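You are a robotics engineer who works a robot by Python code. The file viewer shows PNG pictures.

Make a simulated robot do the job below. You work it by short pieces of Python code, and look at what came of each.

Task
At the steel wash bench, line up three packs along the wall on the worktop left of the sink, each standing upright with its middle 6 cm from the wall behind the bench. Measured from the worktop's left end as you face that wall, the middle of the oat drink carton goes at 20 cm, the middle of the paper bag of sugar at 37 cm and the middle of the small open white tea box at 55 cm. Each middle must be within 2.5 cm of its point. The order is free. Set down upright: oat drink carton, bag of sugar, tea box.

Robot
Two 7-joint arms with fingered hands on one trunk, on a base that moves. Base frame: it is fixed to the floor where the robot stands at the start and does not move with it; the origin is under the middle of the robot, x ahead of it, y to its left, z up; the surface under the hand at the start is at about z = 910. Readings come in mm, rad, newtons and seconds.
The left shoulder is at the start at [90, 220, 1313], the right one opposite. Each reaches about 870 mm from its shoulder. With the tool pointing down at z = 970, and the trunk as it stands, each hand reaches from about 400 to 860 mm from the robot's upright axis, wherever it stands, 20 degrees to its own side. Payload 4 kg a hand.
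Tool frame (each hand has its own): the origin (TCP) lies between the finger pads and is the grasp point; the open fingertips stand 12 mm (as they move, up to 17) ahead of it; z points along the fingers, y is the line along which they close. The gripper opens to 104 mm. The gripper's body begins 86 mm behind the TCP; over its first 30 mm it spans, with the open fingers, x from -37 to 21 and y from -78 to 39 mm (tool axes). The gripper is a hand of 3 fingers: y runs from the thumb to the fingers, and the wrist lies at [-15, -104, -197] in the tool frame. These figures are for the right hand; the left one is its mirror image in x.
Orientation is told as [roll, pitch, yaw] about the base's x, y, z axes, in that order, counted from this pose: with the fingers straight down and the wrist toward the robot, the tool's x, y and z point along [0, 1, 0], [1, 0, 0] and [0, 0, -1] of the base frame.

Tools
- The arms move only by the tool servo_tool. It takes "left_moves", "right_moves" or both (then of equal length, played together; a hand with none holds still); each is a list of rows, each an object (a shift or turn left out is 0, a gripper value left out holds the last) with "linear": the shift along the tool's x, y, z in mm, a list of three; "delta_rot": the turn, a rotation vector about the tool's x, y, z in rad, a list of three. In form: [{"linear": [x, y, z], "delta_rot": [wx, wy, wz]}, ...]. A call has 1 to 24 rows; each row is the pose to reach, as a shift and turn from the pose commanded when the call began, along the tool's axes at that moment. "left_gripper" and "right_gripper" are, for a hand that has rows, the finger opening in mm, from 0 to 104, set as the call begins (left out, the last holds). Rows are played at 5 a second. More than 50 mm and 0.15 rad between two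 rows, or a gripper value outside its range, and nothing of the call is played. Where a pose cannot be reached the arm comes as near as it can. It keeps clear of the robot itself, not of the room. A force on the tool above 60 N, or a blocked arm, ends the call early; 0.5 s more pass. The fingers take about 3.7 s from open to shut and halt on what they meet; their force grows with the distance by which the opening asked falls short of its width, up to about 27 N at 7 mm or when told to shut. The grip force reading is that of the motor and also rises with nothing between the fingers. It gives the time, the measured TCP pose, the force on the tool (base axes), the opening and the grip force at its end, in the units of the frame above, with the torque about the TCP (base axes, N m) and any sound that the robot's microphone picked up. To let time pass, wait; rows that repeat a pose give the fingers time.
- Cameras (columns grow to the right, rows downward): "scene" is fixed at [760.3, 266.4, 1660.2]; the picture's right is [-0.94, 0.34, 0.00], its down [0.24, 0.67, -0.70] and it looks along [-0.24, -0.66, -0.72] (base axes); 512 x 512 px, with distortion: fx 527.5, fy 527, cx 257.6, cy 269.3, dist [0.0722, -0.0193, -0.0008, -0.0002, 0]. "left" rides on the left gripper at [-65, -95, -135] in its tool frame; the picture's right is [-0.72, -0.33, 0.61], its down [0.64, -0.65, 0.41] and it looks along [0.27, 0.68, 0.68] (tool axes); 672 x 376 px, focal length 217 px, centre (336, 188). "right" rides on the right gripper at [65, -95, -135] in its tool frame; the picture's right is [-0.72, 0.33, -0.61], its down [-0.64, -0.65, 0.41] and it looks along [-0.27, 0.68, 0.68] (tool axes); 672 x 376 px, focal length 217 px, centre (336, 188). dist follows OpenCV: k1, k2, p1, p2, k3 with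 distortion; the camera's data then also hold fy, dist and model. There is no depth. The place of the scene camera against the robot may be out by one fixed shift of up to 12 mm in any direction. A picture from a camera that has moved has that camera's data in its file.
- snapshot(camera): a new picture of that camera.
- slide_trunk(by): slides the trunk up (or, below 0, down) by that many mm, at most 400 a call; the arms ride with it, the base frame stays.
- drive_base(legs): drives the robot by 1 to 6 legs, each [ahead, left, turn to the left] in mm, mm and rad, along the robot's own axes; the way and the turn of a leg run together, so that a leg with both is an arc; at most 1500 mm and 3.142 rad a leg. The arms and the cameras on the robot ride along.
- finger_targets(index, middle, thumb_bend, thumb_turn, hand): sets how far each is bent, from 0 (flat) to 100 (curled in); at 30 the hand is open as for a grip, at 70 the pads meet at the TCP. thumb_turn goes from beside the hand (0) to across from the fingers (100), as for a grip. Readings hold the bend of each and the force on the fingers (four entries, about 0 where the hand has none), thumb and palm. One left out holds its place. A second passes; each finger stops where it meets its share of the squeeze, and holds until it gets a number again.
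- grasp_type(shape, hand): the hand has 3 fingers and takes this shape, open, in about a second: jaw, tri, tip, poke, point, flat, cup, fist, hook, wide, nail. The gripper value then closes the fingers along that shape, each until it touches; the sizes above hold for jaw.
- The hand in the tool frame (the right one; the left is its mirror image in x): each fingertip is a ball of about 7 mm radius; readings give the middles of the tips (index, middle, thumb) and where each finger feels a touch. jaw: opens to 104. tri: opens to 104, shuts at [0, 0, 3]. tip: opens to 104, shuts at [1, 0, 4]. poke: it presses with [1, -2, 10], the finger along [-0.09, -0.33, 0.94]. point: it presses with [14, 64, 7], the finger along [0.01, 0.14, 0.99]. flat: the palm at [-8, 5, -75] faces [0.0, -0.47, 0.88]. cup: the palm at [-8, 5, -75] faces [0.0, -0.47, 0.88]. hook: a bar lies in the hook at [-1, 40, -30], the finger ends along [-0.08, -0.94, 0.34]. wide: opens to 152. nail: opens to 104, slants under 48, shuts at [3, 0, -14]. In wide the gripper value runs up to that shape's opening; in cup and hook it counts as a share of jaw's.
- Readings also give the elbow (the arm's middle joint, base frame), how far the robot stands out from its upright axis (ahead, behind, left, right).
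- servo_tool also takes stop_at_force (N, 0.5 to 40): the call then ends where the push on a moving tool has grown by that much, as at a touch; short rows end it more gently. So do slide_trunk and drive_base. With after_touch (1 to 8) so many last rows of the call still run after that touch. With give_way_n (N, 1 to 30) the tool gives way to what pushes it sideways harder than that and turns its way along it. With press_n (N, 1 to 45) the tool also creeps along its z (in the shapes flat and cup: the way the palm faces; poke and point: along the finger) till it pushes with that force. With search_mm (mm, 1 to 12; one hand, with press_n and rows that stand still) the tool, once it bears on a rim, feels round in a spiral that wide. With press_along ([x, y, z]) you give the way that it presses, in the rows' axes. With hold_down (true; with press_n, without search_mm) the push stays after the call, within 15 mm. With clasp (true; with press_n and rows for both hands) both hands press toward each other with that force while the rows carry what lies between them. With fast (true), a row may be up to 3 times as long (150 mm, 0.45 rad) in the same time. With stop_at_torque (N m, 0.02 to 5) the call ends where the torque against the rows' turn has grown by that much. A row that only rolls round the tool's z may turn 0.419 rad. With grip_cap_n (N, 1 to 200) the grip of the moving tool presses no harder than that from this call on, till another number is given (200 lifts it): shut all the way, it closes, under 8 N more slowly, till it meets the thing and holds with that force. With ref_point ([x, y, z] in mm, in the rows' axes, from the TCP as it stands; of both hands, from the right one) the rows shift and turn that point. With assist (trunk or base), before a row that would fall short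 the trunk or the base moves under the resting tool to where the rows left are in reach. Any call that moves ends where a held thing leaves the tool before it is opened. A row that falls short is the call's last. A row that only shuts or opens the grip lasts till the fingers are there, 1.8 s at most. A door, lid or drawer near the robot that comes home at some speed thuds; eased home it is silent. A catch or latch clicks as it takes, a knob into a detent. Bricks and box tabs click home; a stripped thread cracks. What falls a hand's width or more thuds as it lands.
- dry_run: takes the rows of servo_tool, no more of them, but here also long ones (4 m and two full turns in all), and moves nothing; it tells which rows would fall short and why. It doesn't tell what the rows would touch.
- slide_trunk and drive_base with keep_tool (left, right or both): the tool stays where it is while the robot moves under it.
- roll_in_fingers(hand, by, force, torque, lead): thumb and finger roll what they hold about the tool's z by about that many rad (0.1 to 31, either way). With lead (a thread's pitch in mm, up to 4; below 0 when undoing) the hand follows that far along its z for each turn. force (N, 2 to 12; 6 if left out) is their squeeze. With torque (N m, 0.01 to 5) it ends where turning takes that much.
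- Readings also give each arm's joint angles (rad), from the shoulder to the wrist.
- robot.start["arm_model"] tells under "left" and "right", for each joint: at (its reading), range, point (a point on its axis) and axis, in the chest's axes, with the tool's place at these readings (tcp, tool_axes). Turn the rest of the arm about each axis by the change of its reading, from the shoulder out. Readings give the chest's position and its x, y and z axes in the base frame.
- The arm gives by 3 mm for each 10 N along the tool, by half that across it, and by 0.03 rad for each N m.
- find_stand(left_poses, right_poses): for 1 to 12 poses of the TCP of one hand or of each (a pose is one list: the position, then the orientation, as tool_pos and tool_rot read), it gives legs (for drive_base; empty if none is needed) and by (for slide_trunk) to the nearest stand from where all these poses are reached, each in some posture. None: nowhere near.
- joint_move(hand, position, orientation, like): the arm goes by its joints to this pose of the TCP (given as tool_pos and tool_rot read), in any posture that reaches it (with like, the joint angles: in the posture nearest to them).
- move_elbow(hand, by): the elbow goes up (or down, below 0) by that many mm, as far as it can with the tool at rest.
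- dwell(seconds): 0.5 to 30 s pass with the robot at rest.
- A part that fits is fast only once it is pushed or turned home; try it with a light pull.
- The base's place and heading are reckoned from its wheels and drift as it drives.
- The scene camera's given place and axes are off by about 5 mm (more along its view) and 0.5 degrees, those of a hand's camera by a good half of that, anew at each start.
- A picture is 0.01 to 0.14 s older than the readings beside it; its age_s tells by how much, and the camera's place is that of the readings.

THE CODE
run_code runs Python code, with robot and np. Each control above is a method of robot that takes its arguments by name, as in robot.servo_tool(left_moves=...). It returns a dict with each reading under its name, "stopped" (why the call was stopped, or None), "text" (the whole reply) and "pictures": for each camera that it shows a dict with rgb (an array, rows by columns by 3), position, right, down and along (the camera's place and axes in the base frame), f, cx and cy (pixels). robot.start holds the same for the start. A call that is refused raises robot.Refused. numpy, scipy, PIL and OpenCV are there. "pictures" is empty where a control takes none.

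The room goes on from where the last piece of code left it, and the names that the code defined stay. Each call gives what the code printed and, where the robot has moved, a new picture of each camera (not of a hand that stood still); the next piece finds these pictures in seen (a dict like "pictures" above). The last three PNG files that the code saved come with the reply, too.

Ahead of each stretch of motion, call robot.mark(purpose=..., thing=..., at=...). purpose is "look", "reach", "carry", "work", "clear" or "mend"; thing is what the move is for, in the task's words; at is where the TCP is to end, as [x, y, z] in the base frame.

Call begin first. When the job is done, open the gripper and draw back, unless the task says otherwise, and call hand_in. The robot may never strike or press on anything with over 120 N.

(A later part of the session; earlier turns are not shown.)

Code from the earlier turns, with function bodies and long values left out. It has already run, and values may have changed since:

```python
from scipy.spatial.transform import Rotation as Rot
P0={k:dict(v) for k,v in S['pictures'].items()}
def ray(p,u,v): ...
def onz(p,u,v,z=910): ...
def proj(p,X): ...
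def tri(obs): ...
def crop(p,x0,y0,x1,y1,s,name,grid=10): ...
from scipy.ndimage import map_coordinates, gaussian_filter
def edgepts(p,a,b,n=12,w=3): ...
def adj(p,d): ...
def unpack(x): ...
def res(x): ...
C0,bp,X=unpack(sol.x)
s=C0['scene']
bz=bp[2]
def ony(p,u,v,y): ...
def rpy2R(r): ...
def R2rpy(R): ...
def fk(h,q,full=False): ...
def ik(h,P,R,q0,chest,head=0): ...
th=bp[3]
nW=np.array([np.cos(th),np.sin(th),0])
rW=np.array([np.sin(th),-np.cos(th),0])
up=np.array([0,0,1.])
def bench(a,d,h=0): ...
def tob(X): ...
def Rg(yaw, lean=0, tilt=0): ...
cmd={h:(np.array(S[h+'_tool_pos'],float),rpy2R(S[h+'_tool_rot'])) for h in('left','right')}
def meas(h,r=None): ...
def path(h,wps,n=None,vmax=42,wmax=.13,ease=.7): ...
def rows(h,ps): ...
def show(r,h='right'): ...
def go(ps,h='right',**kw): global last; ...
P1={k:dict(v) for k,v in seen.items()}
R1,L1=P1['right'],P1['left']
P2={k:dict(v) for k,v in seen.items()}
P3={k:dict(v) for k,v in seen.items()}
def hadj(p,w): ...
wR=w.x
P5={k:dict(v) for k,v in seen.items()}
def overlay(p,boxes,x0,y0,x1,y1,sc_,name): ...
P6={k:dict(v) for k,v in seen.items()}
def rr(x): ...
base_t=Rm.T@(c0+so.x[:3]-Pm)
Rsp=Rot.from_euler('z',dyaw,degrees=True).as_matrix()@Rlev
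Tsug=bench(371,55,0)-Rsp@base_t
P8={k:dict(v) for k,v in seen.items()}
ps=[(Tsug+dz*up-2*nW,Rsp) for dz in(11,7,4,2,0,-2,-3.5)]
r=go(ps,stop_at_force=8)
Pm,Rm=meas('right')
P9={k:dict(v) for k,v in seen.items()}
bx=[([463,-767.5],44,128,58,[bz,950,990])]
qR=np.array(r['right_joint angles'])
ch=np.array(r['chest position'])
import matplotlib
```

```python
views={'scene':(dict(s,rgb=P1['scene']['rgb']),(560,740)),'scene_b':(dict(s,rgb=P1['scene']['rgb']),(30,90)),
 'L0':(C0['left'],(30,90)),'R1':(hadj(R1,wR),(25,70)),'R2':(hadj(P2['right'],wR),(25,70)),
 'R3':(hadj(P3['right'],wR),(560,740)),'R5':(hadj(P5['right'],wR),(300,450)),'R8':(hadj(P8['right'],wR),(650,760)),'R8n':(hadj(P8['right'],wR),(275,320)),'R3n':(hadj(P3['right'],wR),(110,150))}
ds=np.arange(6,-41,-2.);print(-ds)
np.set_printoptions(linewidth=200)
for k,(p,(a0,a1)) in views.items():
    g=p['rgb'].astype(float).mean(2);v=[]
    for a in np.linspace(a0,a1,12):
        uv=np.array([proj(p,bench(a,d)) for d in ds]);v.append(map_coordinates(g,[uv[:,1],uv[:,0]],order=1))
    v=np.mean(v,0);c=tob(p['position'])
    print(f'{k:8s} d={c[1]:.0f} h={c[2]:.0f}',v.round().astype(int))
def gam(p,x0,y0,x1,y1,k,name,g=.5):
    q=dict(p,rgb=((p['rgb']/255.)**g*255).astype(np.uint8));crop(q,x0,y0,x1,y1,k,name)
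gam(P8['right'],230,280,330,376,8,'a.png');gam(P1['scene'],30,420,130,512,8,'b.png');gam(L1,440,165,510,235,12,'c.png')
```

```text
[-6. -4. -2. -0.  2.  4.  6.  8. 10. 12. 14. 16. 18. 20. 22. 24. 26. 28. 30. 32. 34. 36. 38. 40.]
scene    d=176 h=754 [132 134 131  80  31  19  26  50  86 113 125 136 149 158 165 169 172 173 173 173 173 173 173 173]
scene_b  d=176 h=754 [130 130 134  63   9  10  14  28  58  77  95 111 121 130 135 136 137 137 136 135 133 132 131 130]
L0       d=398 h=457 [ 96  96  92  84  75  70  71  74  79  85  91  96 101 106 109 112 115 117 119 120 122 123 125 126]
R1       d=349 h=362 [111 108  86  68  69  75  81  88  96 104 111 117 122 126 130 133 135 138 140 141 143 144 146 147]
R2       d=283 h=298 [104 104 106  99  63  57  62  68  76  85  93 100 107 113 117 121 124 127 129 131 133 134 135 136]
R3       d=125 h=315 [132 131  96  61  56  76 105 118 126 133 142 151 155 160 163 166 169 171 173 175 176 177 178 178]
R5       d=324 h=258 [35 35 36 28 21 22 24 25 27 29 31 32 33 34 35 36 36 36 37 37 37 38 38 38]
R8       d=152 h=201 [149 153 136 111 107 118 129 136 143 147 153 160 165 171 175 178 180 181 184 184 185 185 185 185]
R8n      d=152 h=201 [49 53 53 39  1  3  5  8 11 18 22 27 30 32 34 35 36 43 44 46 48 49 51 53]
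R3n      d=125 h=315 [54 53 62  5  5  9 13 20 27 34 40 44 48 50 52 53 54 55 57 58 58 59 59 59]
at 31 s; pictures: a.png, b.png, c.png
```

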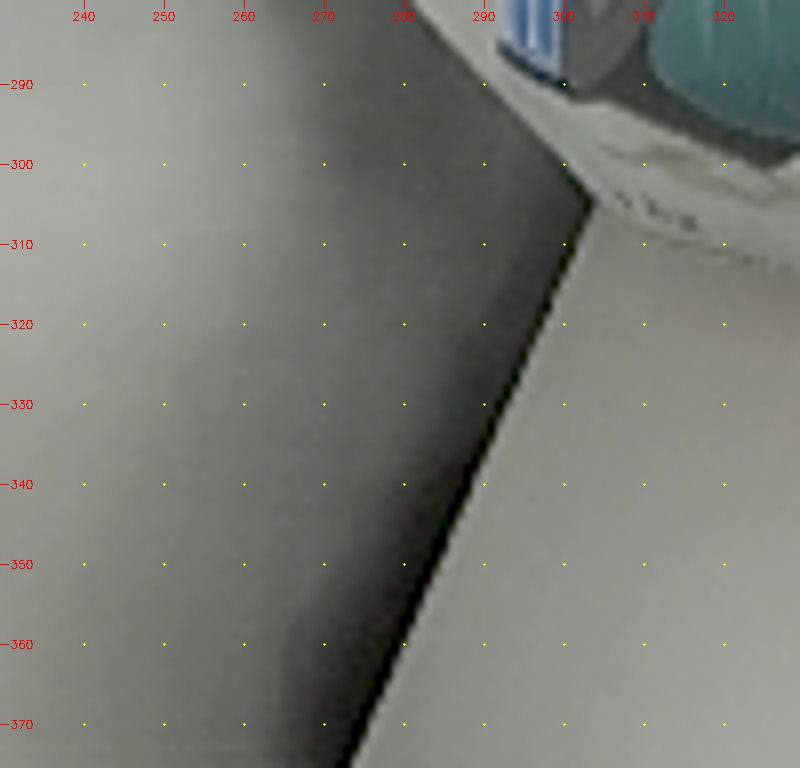

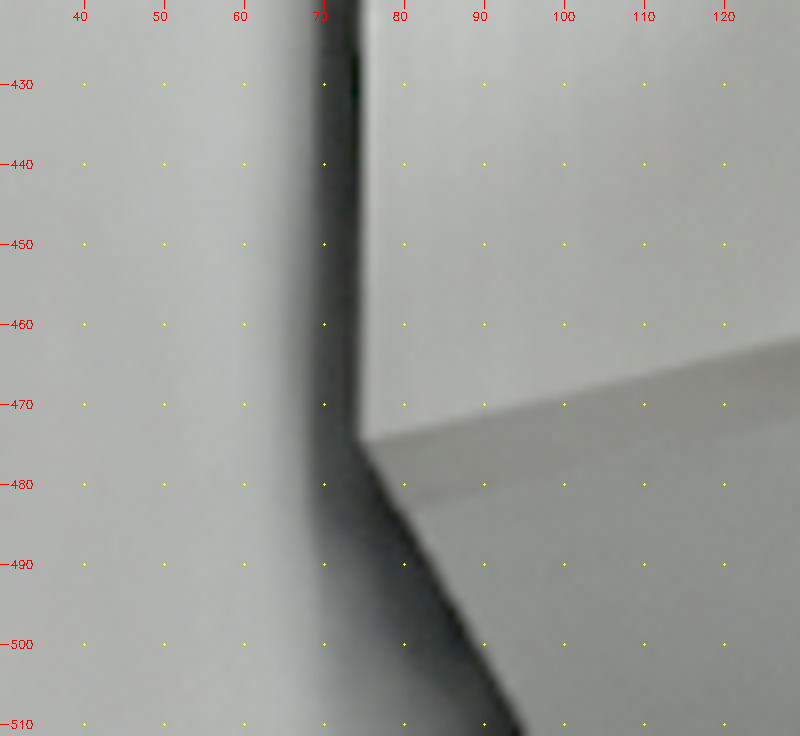

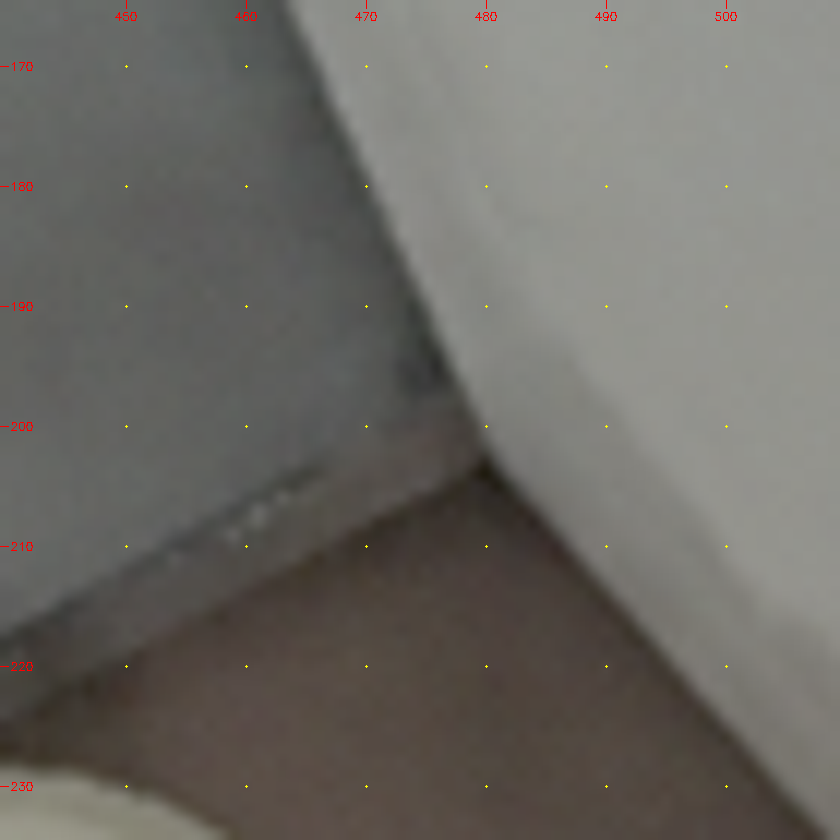

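```python
gam(L1,490,260,672,376,6,'a.png',.6)
gam(P1['scene'],380,390,512,512,7,'b.png',.7)
gam(P0['right'],0,230,140,376,6,'c.png',.7)
print('panel front foot',tob(onz(L1,582,316,0)),'back',tob(onz(L1,480.5,203,0)),'robot',tob([0,0,0]))
print(robot.find_stand(right_poses=[[463,-767.5,950]+list(R2rpy(Rg(-46,0,15))),list(bench(550,52,42))+list(R2rpy(Rg(-6.4,0,15)))])['text'])
Rtea=Rg(-46,0,15);Ctea=np.array([463,-767.5,951.]);Gt=Ctea-4*Rtea[:,2]
SH=270
pre=Gt+105*up-12*np.array([np.cos(np.radians(-46)),np.sin(np.radians(-46)),0])
Pn,Rn=cmd['right'];back=Pn-85*nW+35*up
ps=path('right',[(back,Rn),(pre-SH*rW,Rtea)],vmax=36)
print(len(ps),pre-SH*rW);print(robot.dry_run(right_moves=rows('right',ps))['text'])
```

```text
panel front foot [   6.55  582.89 -908.85] back [   2.91   -2.03 -908.85] robot [ -35.55  902.09 -908.85]
legs: [[-75.0, -375.0, 0.0], [0.0, 0.0, 0.524]]
by: -100.0
19 [ 484.12 -489.81 1059.86]
every row is in reach
right fingertips at the last pose, as now bent (base frame): [[510.0, -510.0, 1064.0], [497.0, -521.0, 1062.0], [458.0, -465.0, 1047.0]]
at 31 s; pictures: scene, a.png, b.png, c.png
```

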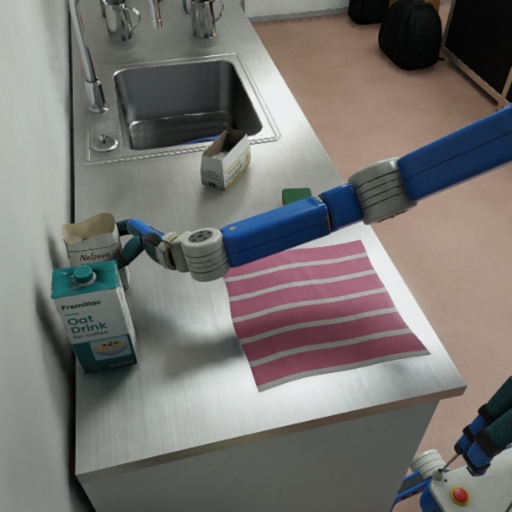

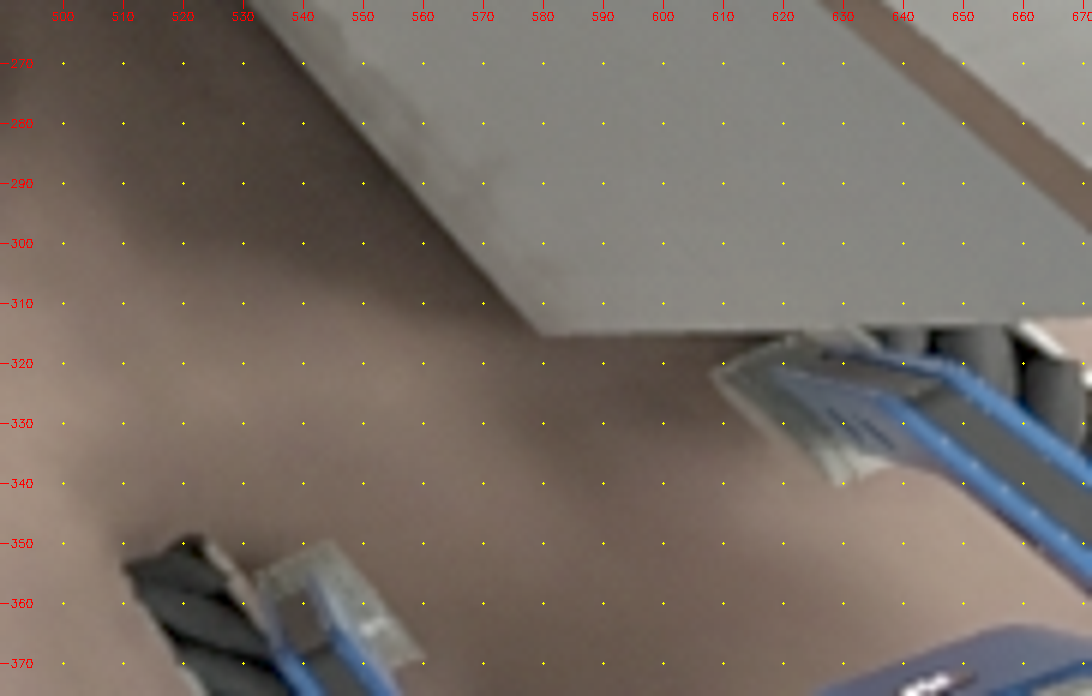

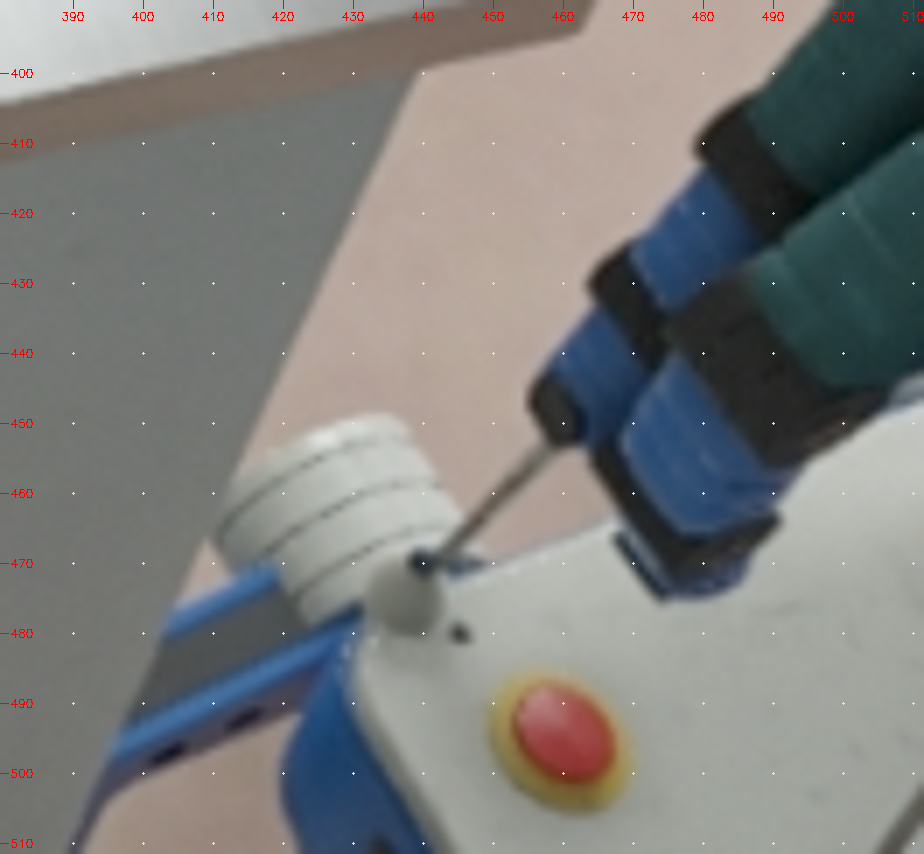

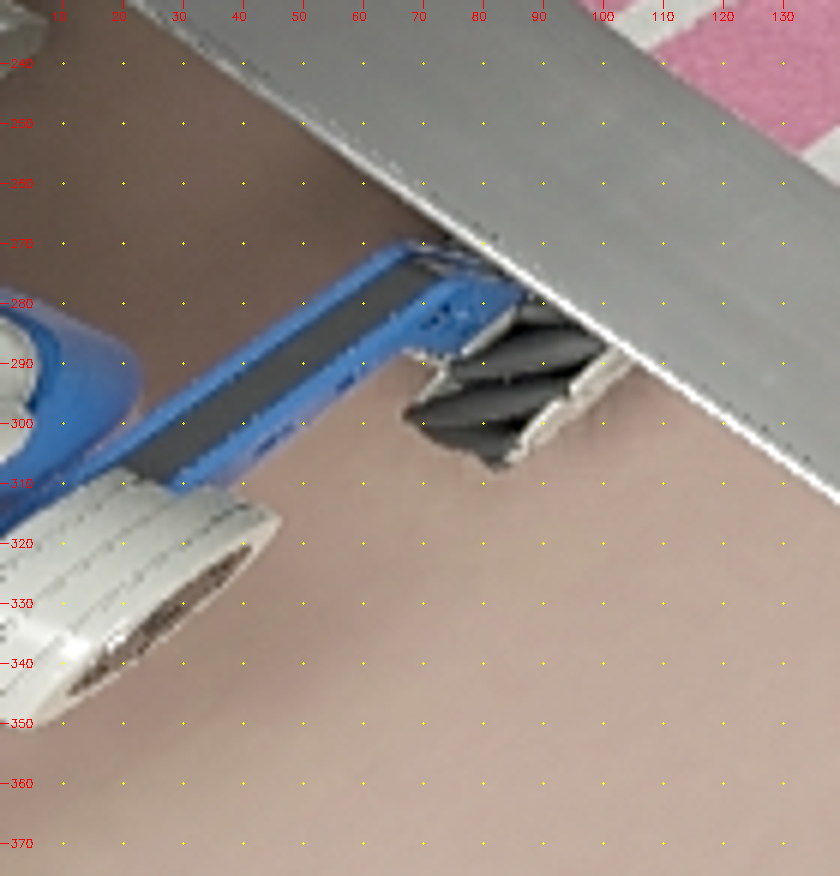

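```python
for z in (60,80,100,120,150):
    print(z,'Lwheel front',onz(L1,511,353,z).round(),onz(L1,523,349,z).round(),'Lmotor',onz(L1,545,349.5,z).round(),'Rmotor',onz(L1,609,322,z).round(),'Rwheel rear',onz(C0['right'],67,299,z).round(),onz(C0['right'],83,307,z).round())
print(tri([(L1,622,321),(C0['right'],68,270)]))
```

```text
60 Lwheel front [306. 223.  60.] [302. 175.  60.] Lmotor [276. 111.  60.] Rmotor [ 273. -120.   60.] Rwheel rear [ 191. -174.   60.] [ 190. -230.   60.]
80 Lwheel front [307. 221.  80.] [303. 174.  80.] Lmotor [277. 110.  80.] Rmotor [ 274. -117.   80.] Rwheel rear [ 192. -177.   80.] [ 191. -233.   80.]
100 Lwheel front [308. 219. 100.] [304. 172. 100.] Lmotor [279. 110. 100.] Rmotor [ 276. -114.  100.] Rwheel rear [ 192. -181.  100.] [ 191. -236.  100.]
120 Lwheel front [309. 216. 120.] [305. 170. 120.] Lmotor [280. 109. 120.] Rmotor [ 277. -111.  120.] Rwheel rear [ 193. -185.  120.] [ 192. -238.  120.]
150 Lwheel front [311. 213. 150.] [307. 168. 150.] Lmotor [282. 108. 150.] Rmotor [ 280. -107.  150.] Rwheel rear [ 194. -190.  150.] [ 193. -243.  150.]
(array([ 265.4, -129.6,  179.4]), [6.9, 6.9])
at 31 s; pictures: none, as the robot has not moved
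```

```python
for sh in (240,280,320):
  for ln in (0,-12,-20):
    c=ch+sh*rW-6*nW;q=qR
    for k,(P,R) in dict(G=(Gt,Rg(-46,ln,15)),P=(bench(550,52,46),Rg(-6.4,ln,15))).items():
        q,e=ik('right',P,R,q,c,th);pts=fk('right',q,True)[2]@Rot.from_euler('z',th).as_matrix().T+c
        print(sh,ln,k,round(e,1),q,tob(pts[3]).round(),tob(pts[5]).round())
```

```text
240 0 G 0.0 [ 0.31  1.35 -0.71  1.89  0.27 -1.15  1.64] [730. 753. 315.] [590. 484. 209.]
240 0 P 13.6 [ 1.13  0.46 -0.43  0.19  1.05 -0.44 -0.34] [493. 518. 305.] [560. 218. 211.]
240 -12 G 0.0 [ 0.38  1.25 -0.72  1.86  0.25 -1.35  1.43] [717. 731. 292.] [563. 462. 209.]
240 -12 P 7.7 [ 1.15  0.43 -0.63  0.2   0.8  -0.4  -0.08] [478. 515. 304.] [529. 212. 210.]
240 -20 G 0.0 [ 0.43  1.18 -0.74  1.83  0.21 -1.46  1.31] [707. 716. 279.] [546. 447. 205.]
240 -20 P 5.8 [ 1.16  0.4  -0.76  0.2   0.6  -0.4   0.12] [467. 514. 302.] [508. 210. 205.]
280 0 G 0.0 [ 0.33  1.27 -0.7   1.95  0.23 -1.27  1.63] [761. 743. 293.] [590. 484. 209.]
280 0 P 6.7 [ 1.14  0.4  -0.44  0.2   0.93 -0.44 -0.2 ] [515. 515. 304.] [563. 211. 210.]
280 -12 G 0.0 [ 0.41  1.17 -0.73  1.91  0.21 -1.46  1.43] [746. 718. 274.] [563. 462. 209.]
280 -12 P 2.7 [ 1.16  0.38 -0.66  0.22  0.67 -0.42  0.09] [501. 513. 302.] [530. 207. 209.]
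280 -20 G 0.0 [ 0.46  1.11 -0.77  1.87  0.17 -1.57  1.31] [734. 702. 263.] [546. 447. 205.]
280 -20 P 2.1 [ 1.17  0.36 -0.77  0.23  0.48 -0.44  0.27] [491. 513. 300.] [508. 206. 205.]
320 0 G 0.0 [ 0.36  1.18 -0.72  1.99  0.19 -1.39  1.62] [788. 729. 271.] [590. 484. 209.]
320 0 P 2.2 [ 1.15  0.36 -0.51  0.24  0.82 -0.44 -0.02] [540. 514. 300.] [565. 206. 210.]
320 -12 G 0.0 [ 0.45  1.09 -0.76  1.94  0.16 -1.57  1.43] [770. 703. 256.] [563. 462. 209.]
320 -12 P 0.8 [ 1.16  0.35 -0.74  0.3   0.56 -0.48  0.29] [532. 514. 296.] [531. 205. 209.]
320 -20 G 0.0 [ 0.5   1.03 -0.8   1.89  0.13 -1.67  1.32] [757. 686. 248.] [546. 447. 205.]
320 -20 P 1.0 [ 1.18  0.31 -0.81  0.27  0.39 -0.5   0.4 ] [517. 513. 297.] [508. 205. 205.]
at 31 s; pictures: none, as the robot has not moved
```

```python
Rtea=Rg(-46,0,16);Gt=Ctea-4*Rtea[:,2]
shift=280*rW-20*nW
pre=Gt+160*up-8*np.array([np.cos(np.radians(-46)),np.sin(np.radians(-46)),0])
Pn,Rn=cmd['right'];back=Pn-85*nW+35*up
robot.mark(purpose='clear',thing='paper bag of sugar',at=back.tolist())
r=go([(Pn,Rn)],right_gripper=98);show(r)
ps=path('right',[(back,Rn),(pre-shift,Rtea)],vmax=36)
r=go(ps);show(r)
```

```text
stopped: None t 32.8
  tool_pos [792.9, -496.2, 985.8]
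  tool_rot [1.132, -0.051, -1.699]
  wrist_force [-0.3, 2.3, -0.2]
  moment [-0.04, -0.03, -0.04]
  finger_gap 95.1
  finger_force 0.1
  finger forces [0.6, 0.0, 0.1, 0.0, 2.9, 0.0]
  fingertips [[6.3, 55.5, 2.8], [-10.6, 55.9, 4.0], [0.5, -55.9, 3.4]]
  joint angles [0.681, 0.539, -0.284, 0.853, -0.576, -0.866, 2.681]
  elbow [301.9, -355.4, 1105.8]
stopped: None t 38.1
  tool_pos [507.3, -488.5, 1114.1]
  tool_rot [0.007, -0.273, -0.803]
  wrist_force [-0.4, 0.5, 0.2]
  moment [-0.01, 0.0, -0.01]
  finger_gap 96.6
  finger_force 0.0
  finger forces [0.0, 0.1, 0.1, 0.0, 0.0, 0.0]
  fingertips [[6.1, 55.1, 4.9], [-10.6, 55.9, 4.0], [0.4, -55.8, 3.2]]
  joint angles [0.037, 1.424, -0.021, 2.154, 0.553, -1.482, 1.395]
  elbow [105.5, -536.8, 1252.9]
at 38 s; pictures: scene, right
```

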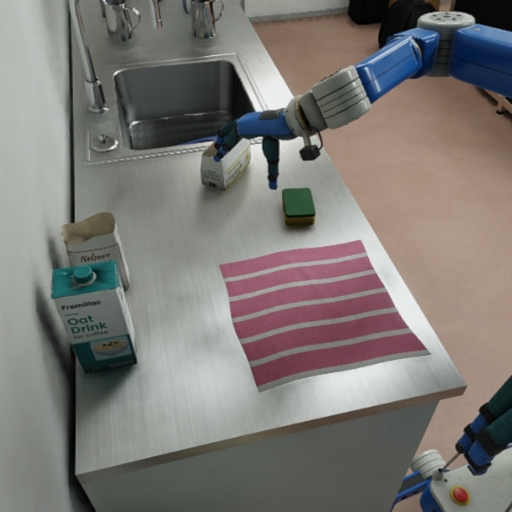

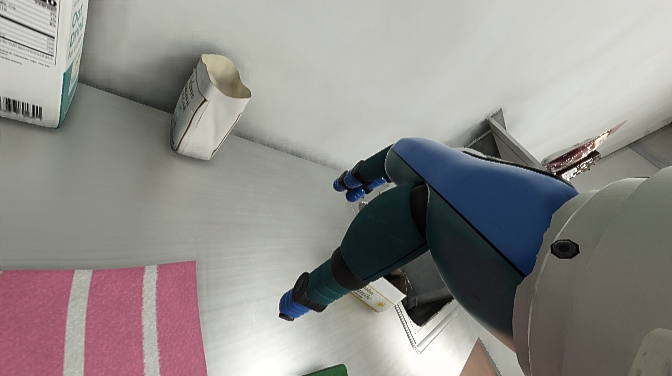

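```python
P10={k:dict(v) for k,v in seen.items()};r10=r
h10=hadj(P10['right'],wR)
def onwall(p,u,v,d=-13):
    o,dd=ray(p,u,v);return o+dd*((bench(0,d)-o)@nW)/(dd@nW)
print('shelf',tob(onwall(h10,500,110)),tob(onwall(hadj(P5['right'],wR),190,3)))
bx=[(bench(370,55),np.degrees(th),84,58,[bz,990,1052])]
overlay(h10,bx,150,40,270,175,7,'a.png')
overlay(dict(s,rgb=P10['scene']['rgb']),bx,45,200,145,305,9,'b.png')
```

```text
shelf [1223.4   -13.    513.36] [1213.94  -13.    443.23]
at 38 s; pictures: a.png, b.png
```

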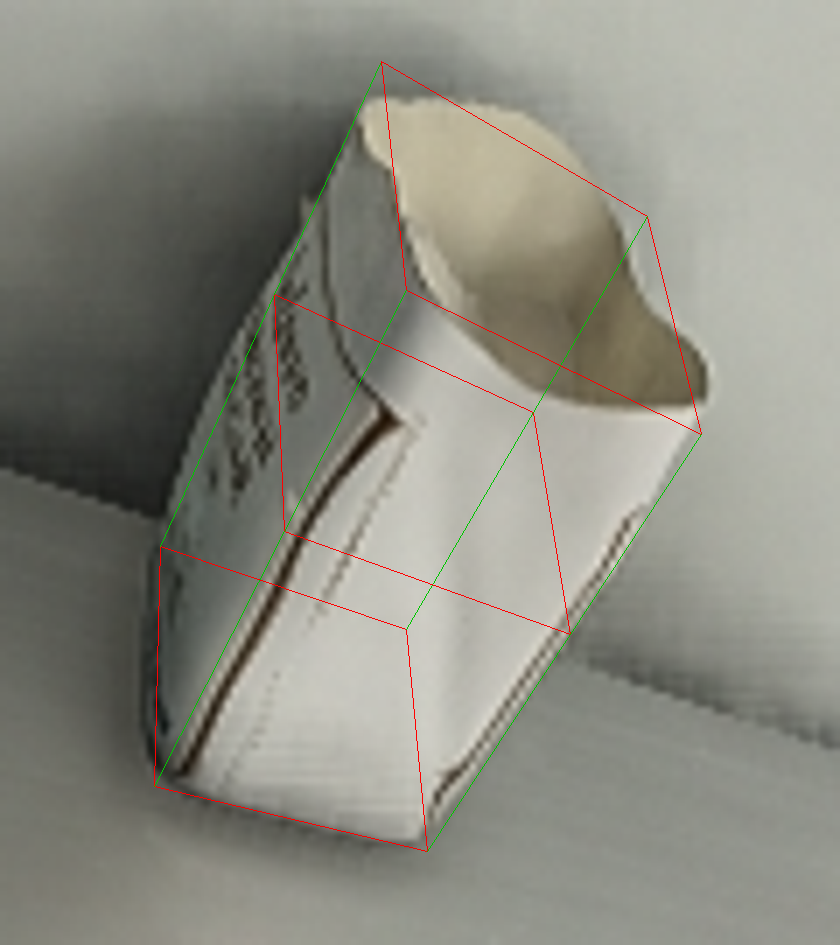

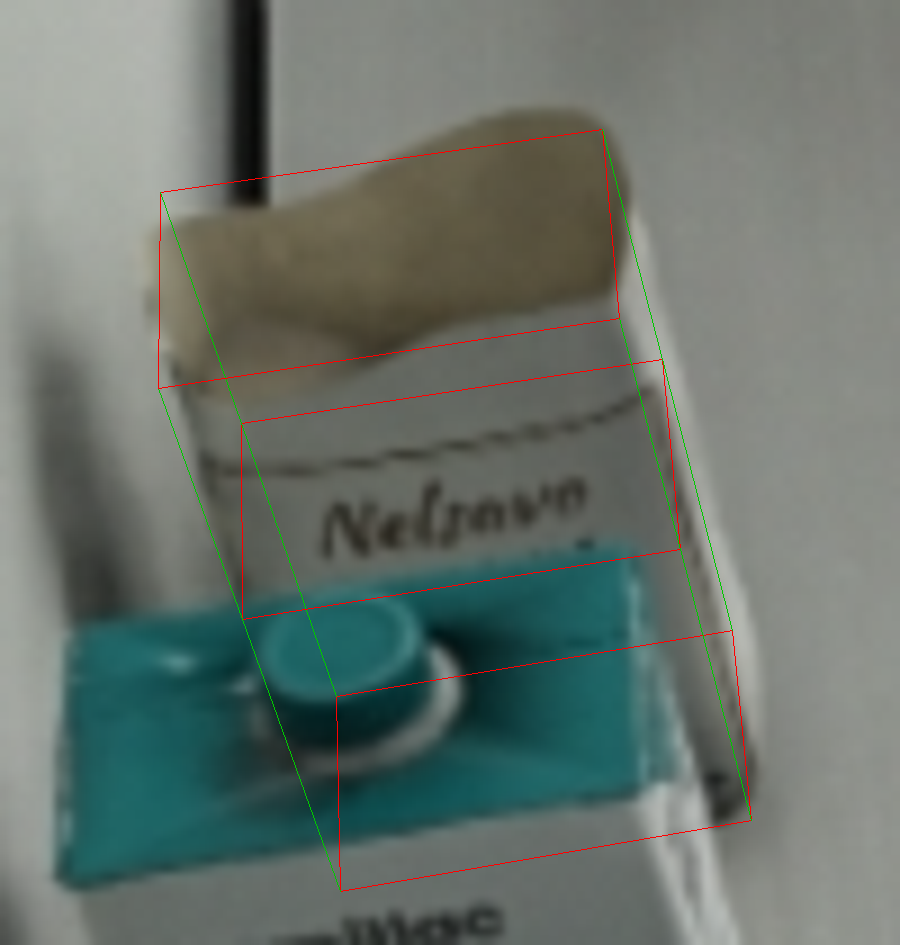

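```python
robot.mark(purpose='reach',thing='small open white tea box',at=Gt.tolist())
r=robot.drive_base(legs=[[-24,-40,0],[float(shift[0]+24),float(shift[1]+40),0]]);last=r
cmd={h:meas(h) for h in('left','right')}
print(r['text'])
```

```text
t: 41.0
left_tool_pos: [419.0, -139.7, 1244.3]
left_tool_rot: [0.002, 0.001, 0.005]
left_wrist_force: [0.2, -0.3, 0.0]
left_moment: [-0.01, 0.0, 0.01]
left_finger_gap: 103.8
left_finger_force: 0.1
left_shape: jaw
left_bend: [30.0, 30.0, 30.0, 97.0]
left_finger forces: [0.0, 0.1, 0.1, 0.0, 0.1, 0.0]
left_fingertips: [[-6.3, 57.4, 2.6], [11.1, 59.5, 4.1], [-0.9, -59.6, 1.9]]
left_joint angles: [1.33, 1.169, -0.754, 2.321, 1.283, -1.735, 1.353]
left_elbow: [258.6, 183.4, 1347.2]
right_tool_pos: [462.5, -758.3, 1112.4]
right_tool_rot: [0.009, -0.271, -0.799]
right_wrist_force: [-1.1, 0.1, 0.3]
right_moment: [-0.01, 0.05, -0.02]
right_finger_gap: 96.6
right_finger_force: 0.0
right_shape: jaw
right_bend: [32.0, 33.0, 33.0, 97.0]
right_finger forces: [0.0, 0.1, 0.0, 0.0, 0.0, 0.0]
right_fingertips: [[6.1, 55.1, 4.9], [-10.6, 55.9, 4.0], [0.4, -55.8, 3.2]]
right_joint angles: [0.035, 1.424, -0.019, 2.152, 0.553, -1.48, 1.395]
right_elbow: [59.7, -811.8, 1249.6]
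trunk travel left (down, up): [-712.0, 228.0]
robot x, y, heading: [-45.6, -269.7, 0.006]
stands out: [562.0, 328.0, 519.0, 617.0]
chest position: [-46.6, -274.1, 1295.2]
chest axes: [[1.0, 0.0052, -0.0022], [-0.0052, 1.0, 0.0024], [0.0022, -0.0024, 1.0]]
at 41 s; pictures: scene, right, left
```

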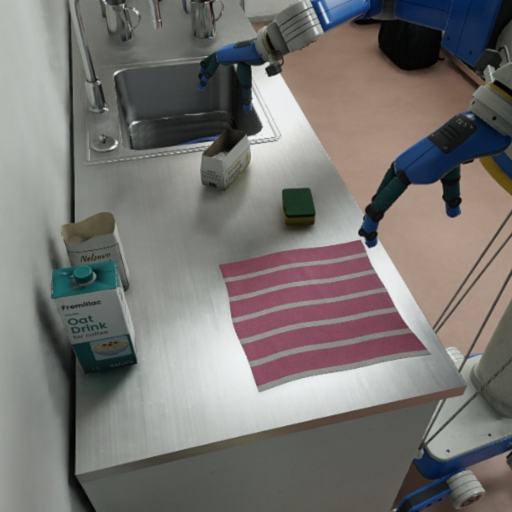

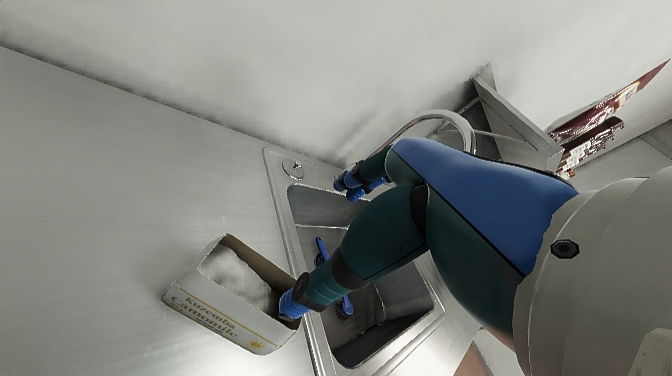

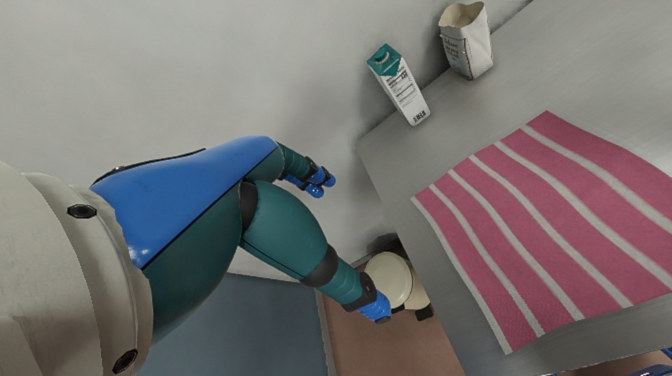

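```python
P11={k:dict(v) for k,v in seen.items()};r11=r
h11=hadj(P11['right'],wR)
bx=[([463,-767.5],44,128,58,[bz,950,990])]
overlay(h11,bx,150,220,315,370,6,'a.png')
crop(P11['scene'],185,50,265,125,11,'b.png')
crop(P11['scene'],345,185,470,255,8,'c.png')
for h in('right','left'):
    Pm,Rm=meas(h)
    print(h,[proj(s,Pm+Rm@t) for t in r[h+'_fingertips']])
print([tob(onz(h11,*q,bz))[:2].round(1) for q in edgepts(h11,(10,50),(250,136),8,4)])
print(P11['scene']['position'])
```

```text
right [array([199.67,  86.37]), array([203.27,  82.55]), array([246.01, 108.56])]
left [array([362.66, 229.96]), array([367.98, 240.45]), array([449.37, 210.08])]
[array([443.1,   3.2]), array([469.3,   3.1]), array([499.6,   3.1]), array([535.,   3.]), array([576.8,   2.3]), array([626.9,   2.1]), array([688.1,   1.9]), array([764.5,   1.7])]
[ 760.4  266.4 1660.2]
at 41 s; pictures: a.png, b.png, c.png
```

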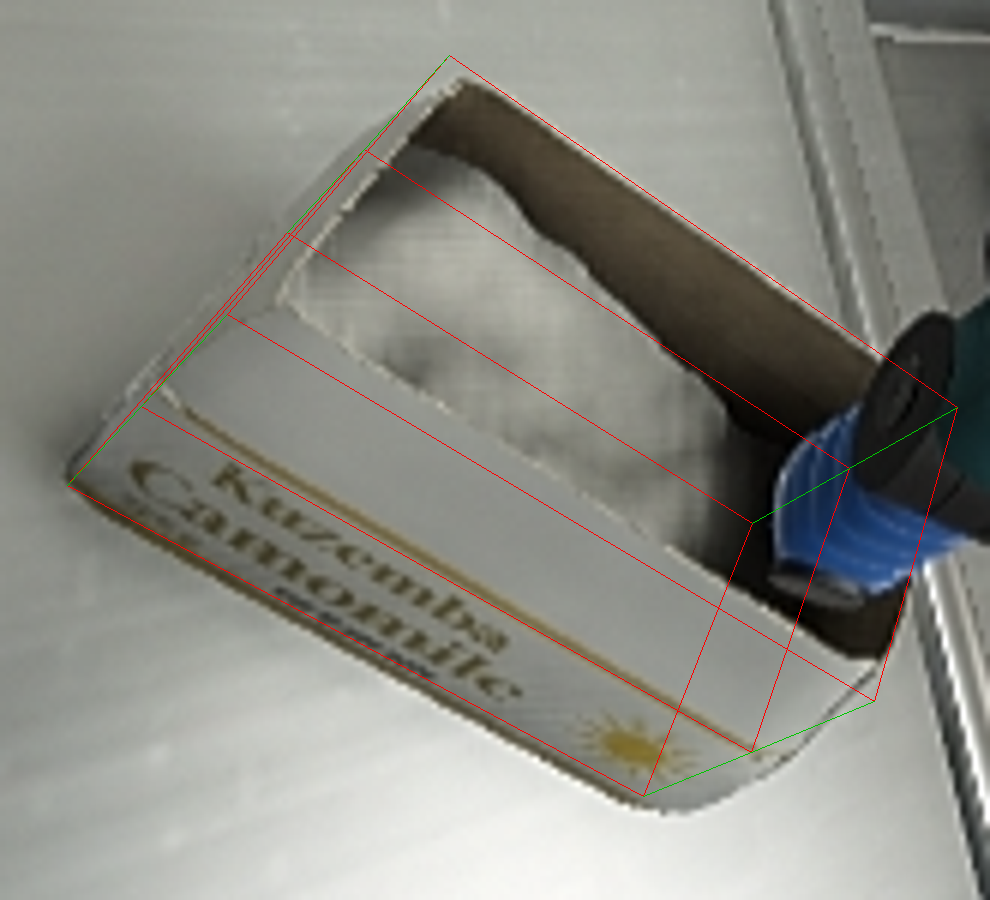

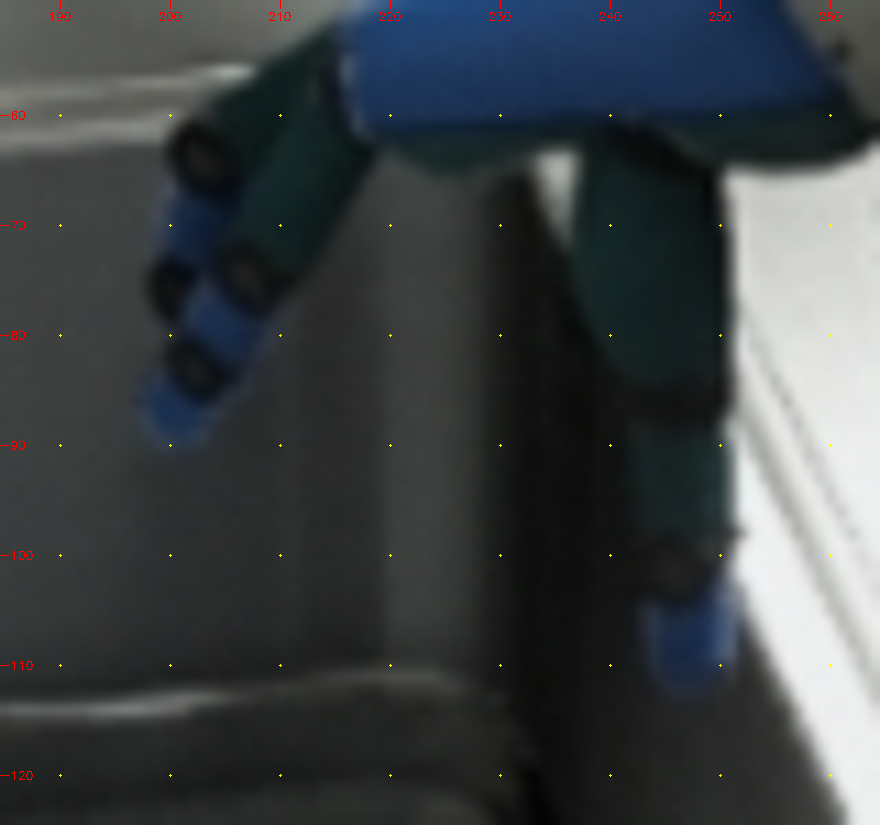

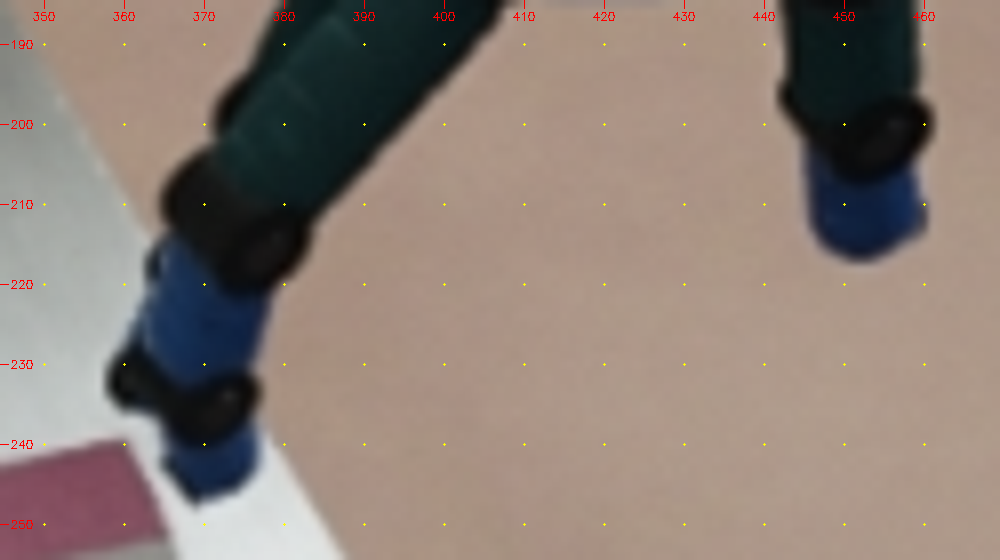

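```python
Rtp=Rg(np.degrees(th),0,16)
Tt=bench(550,53,951-bz)-4*Rtp[:,2]
d=robot.dry_run(right_moves=rows('right',[(Gt,Rtea),(Gt+35*up,Rtea),(Tt+20*up,Rtp),(Tt-2*up,Rtp)]));print(d['text'])
qR=np.array(r['right_joint angles']);ch=np.array(r['chest position'])
for dz in(0,-60,-100,-120):
    q=qR
    for P,R in((Gt,Rtea),(Tt,Rtp)):
        q,e=ik('right',P,R,q,ch+dz*up,.005);print(dz,round(e,1),q,tob(fk('right',q,True)[2][3]+ch+dz*up))
```

```text
every row is in reach
right fingertips at the last pose, as now bent (base frame): [[830.0, -676.0, 966.0], [829.0, -693.0, 966.0], [723.0, -669.0, 936.0]]
0 0.0 [-0.01  1.17 -0.3   1.96  0.16 -1.27  1.48] [742.15 766.33 256.49]
0 0.5 [ 0.98  0.55 -0.3   0.41  0.78 -0.5  -0.1 ] [531.81 522.62 275.96]
-60 0.0 [-0.    1.28 -0.2   2.05  0.3  -1.35  1.45] [754.47 762.77 229.9 ]
-60 0.2 [ 0.95  0.66 -0.39  0.67  0.75 -0.67  0.1 ] [564.54 531.64 221.68]
-100 0.0 [ 0.01  1.34 -0.13  2.09  0.4  -1.4   1.43] [760.33 760.1  212.23]
-100 0.1 [ 0.97  0.71 -0.38  0.76  0.74 -0.76  0.14] [574.74 531.61 192.8 ]
-120 0.0 [ 0.01  1.37 -0.1   2.11  0.45 -1.42  1.41] [762.54 758.74 203.08]
-120 0.1 [ 0.98  0.72 -0.37  0.79  0.74 -0.8   0.15] [577.95 530.66 179.38]
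at 41 s; pictures: scene
```

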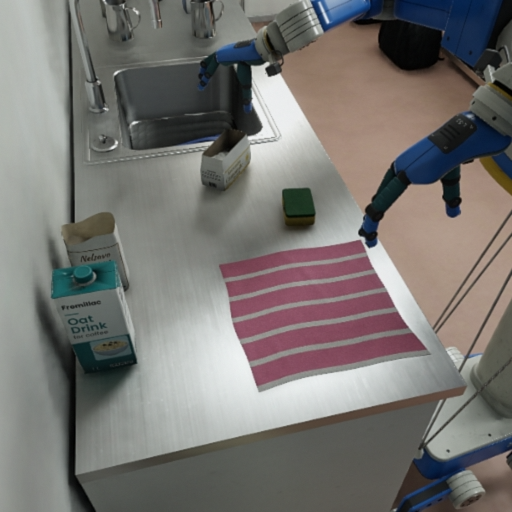

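```python
Ctea=np.array([463.5,-767,951.]);Gt=Ctea-4*Rtea[:,2]+1.5*Rtea[:,0]
robot.mark(purpose='reach',thing='small open white tea box',at=Gt.tolist())
r=go(path('right',[(Gt+70*up,Rtea),(Gt,Rtea)],vmax=24));show(r)
if not r['stopped'] and max(r['right_finger forces'])<1.5:
    r=go([(Gt,Rtea)],right_gripper=45,grip_cap_n=7);show(r);print(r.get('right_touch'),r.get('right_mean force'))
```

```text
stopped: None t 42.9
  tool_pos [464.0, -764.5, 956.2]
  tool_rot [0.001, -0.284, -0.806]
  wrist_force [0.5, -0.7, 1.1]
  moment [0.01, -0.02, -0.01]
  finger_gap 96.6
  finger_force 0.1
  finger forces [1.9, 0.0, 0.0, 0.1, 0.1, 0.0]
  fingertips [[6.0, 55.7, 3.5], [-10.6, 55.9, 4.0], [0.4, -55.8, 3.2]]
  joint angles [-0.009, 1.183, -0.3, 1.972, 0.157, -1.279, 1.497]
  elbow [50.0, -787.5, 1166.4]
at 43 s; pictures: scene, right
```

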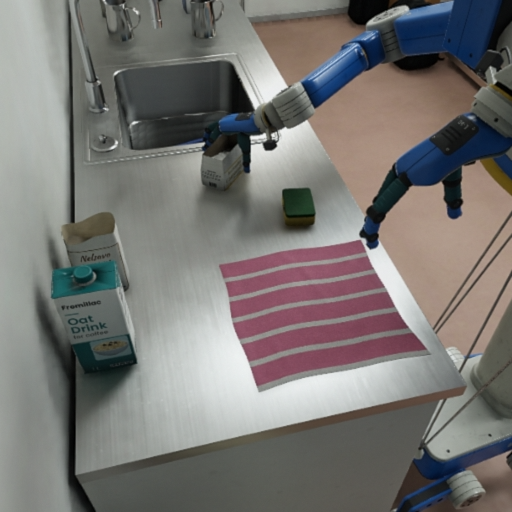

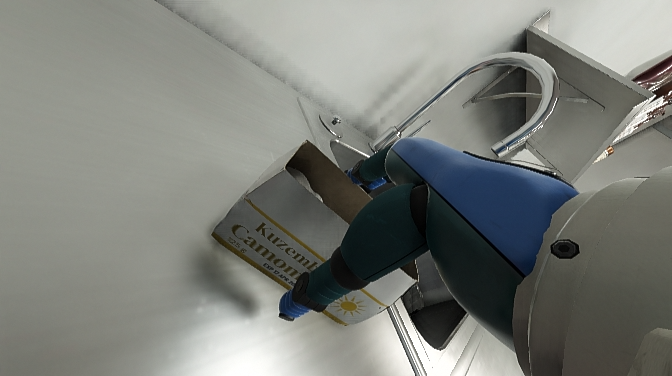

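```python
P12={k:dict(v) for k,v in seen.items()};r12=r
print(r['text'])
Pm,Rm=meas('right')
for t in r.get('right_touch') or []:
    if t: print(Pm+Rm@np.array(t),(Pm+Rm@np.array(t)-Ctea)@np.array([np.cos(np.radians(-46)),np.sin(np.radians(-46)),0]))
overlay(hadj(P12['right'],wR),bx,195,120,435,340,4,'a.png')
overlay(dict(s,rgb=P12['scene']['rgb']),bx,185,105,275,200,10,'b.png')
```

```text
t: 42.9
left_tool_pos: [418.2, -136.5, 1244.7]
left_tool_rot: [0.0, 0.001, 0.005]
left_wrist_force: [0.1, -0.6, 0.4]
left_moment: [0.01, 0.02, -0.02]
left_finger_gap: 103.8
left_finger_force: 0.1
left_shape: jaw
left_bend: [30.0, 30.0, 30.0, 97.0]
left_finger forces: [0.1, 0.0, 0.0, 0.0, 0.1, 0.1]
left_fingertips: [[-6.3, 57.4, 2.6], [11.1, 59.5, 4.1], [-0.9, -59.6, 1.9]]
left_joint angles: [1.33, 1.169, -0.752, 2.321, 1.285, -1.735, 1.353]
left_elbow: [260.5, 183.7, 1349.9]
right_tool_pos: [464.0, -764.5, 956.2]
right_tool_rot: [0.001, -0.284, -0.806]
right_wrist_force: [0.5, -0.7, 1.1]
right_moment: [0.01, -0.02, -0.01]
right_finger_gap: 96.6
right_finger_force: 0.1
right_shape: jaw
right_bend: [32.0, 33.0, 33.0, 97.0]
right_finger forces: [1.9, 0.0, 0.0, 0.1, 0.1, 0.0]
right_fingertips: [[6.0, 55.7, 3.5], [-10.6, 55.9, 4.0], [0.4, -55.8, 3.2]]
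right_touch: [[8.7, 40.5, -20.5], -, -]
right_joint angles: [-0.009, 1.183, -0.3, 1.972, 0.157, -1.279, 1.497]
right_elbow: [50.0, -787.5, 1166.4]
right joints allow a turn about the tool's z of: [1.047, -1.047]
trunk travel left (down, up): [-712.0, 228.0]
robot x, y, heading: [-45.5, -269.2, 0.006]
stands out: [564.0, 328.0, 521.0, 596.0]
chest position: [-47.8, -272.5, 1296.6]
chest axes: [[1.0, 0.0053, -0.0019], [-0.0053, 1.0, 0.0009], [0.002, -0.0009, 1.0]]
[ 493.2  -782.4   987.24] 31.707320912052218
at 43 s; pictures: a.png, b.png
```

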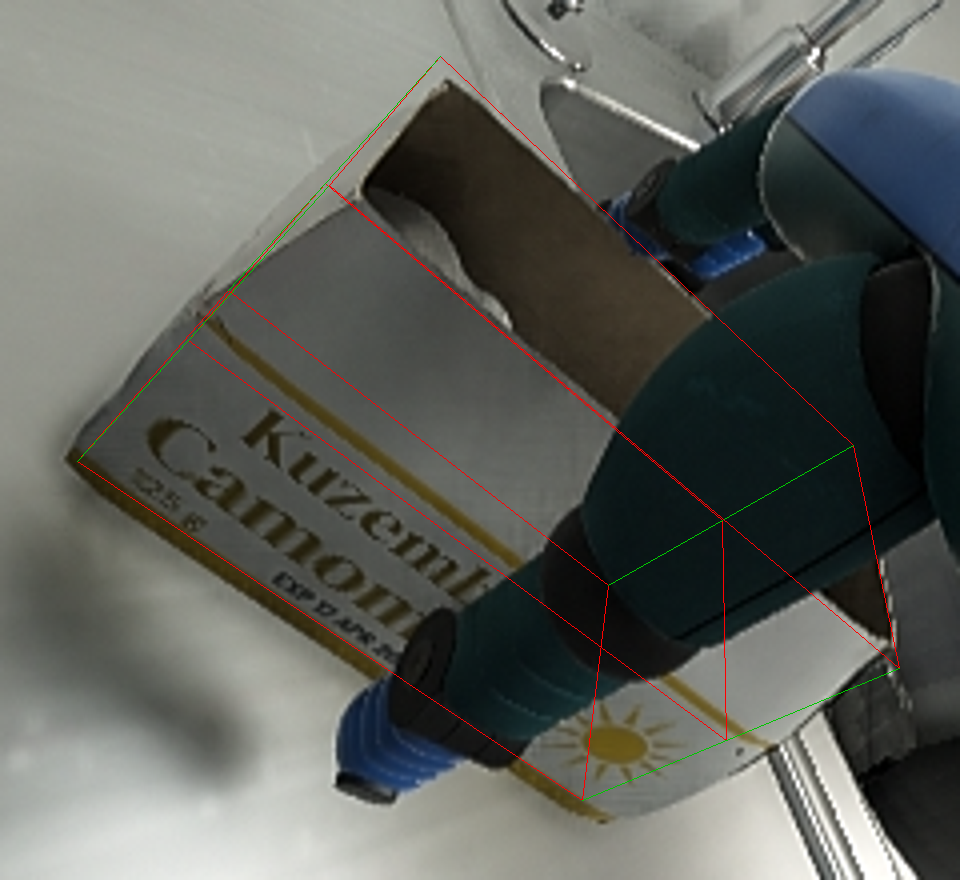

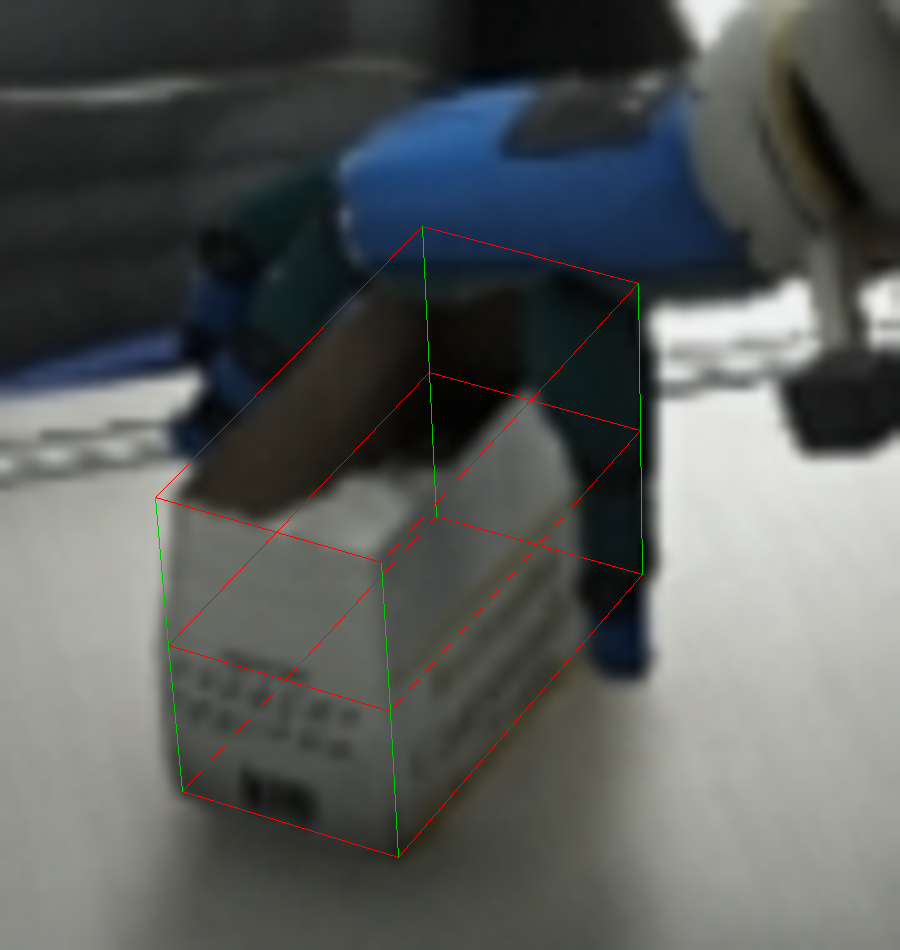

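```python
Rtea=Rg(-46,0,8);Ctea=np.array([463.7,-767.3,969.]);Gt=Ctea-4*Rtea[:,2]+1.5*Rtea[:,0]
robot.mark(purpose='mend',thing='small open white tea box',at=Gt.tolist())
r=go(path('right',[(Gt,Rtea)],vmax=8,wmax=.06));show(r)
if not r['stopped'] and max(r['right_finger forces'])<1:
    robot.mark(purpose='reach',thing='small open white tea box',at=Gt.tolist())
    r=go([(Gt,Rtea)],right_gripper=45,grip_cap_n=7);show(r);print(r.get('right_touch'),r.get('right_mean force'))
```

```text
stopped: None t 44.0
  tool_pos [463.0, -766.1, 975.2]
  tool_rot [0.001, -0.146, -0.804]
  wrist_force [-0.9, 0.6, -0.1]
  moment [0.0, 0.04, -0.03]
  finger_gap 96.6
  finger_force 0.0
  finger forces [0.0, 0.0, 0.0, 0.0, 0.0, 0.0]
  fingertips [[6.2, 55.5, 3.9], [-10.6, 55.9, 4.0], [0.4, -55.8, 3.2]]
  joint angles [0.038, 1.248, -0.253, 1.951, 0.412, -1.302, 1.401]
  elbow [60.6, -795.9, 1192.2]
stopped: None t 45.9
  tool_pos [463.0, -765.9, 974.9]
  tool_rot [0.002, -0.141, -0.806]
  wrist_force [-0.6, 0.1, -0.8]
  moment [0.07, 0.08, 0.04]
  finger_gap 56.9
  finger_force 7.1
  finger forces [2.8, 3.3, 0.0, 0.0, 6.6, 0.0]
  fingertips [[6.3, 36.1, 4.1], [-10.8, 36.4, 4.0], [0.4, -36.3, 2.9]]
  joint angles [0.038, 1.248, -0.255, 1.95, 0.414, -1.3, 1.401]
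  elbow [60.2, -795.7, 1187.7]
[[5.8, 30.9, 2.6], [-11.3, 31.0, 2.9], [-0.8, -31.9, 4.8]] [0.01, 0.2, 0.33]
at 46 s; pictures: scene, right
```

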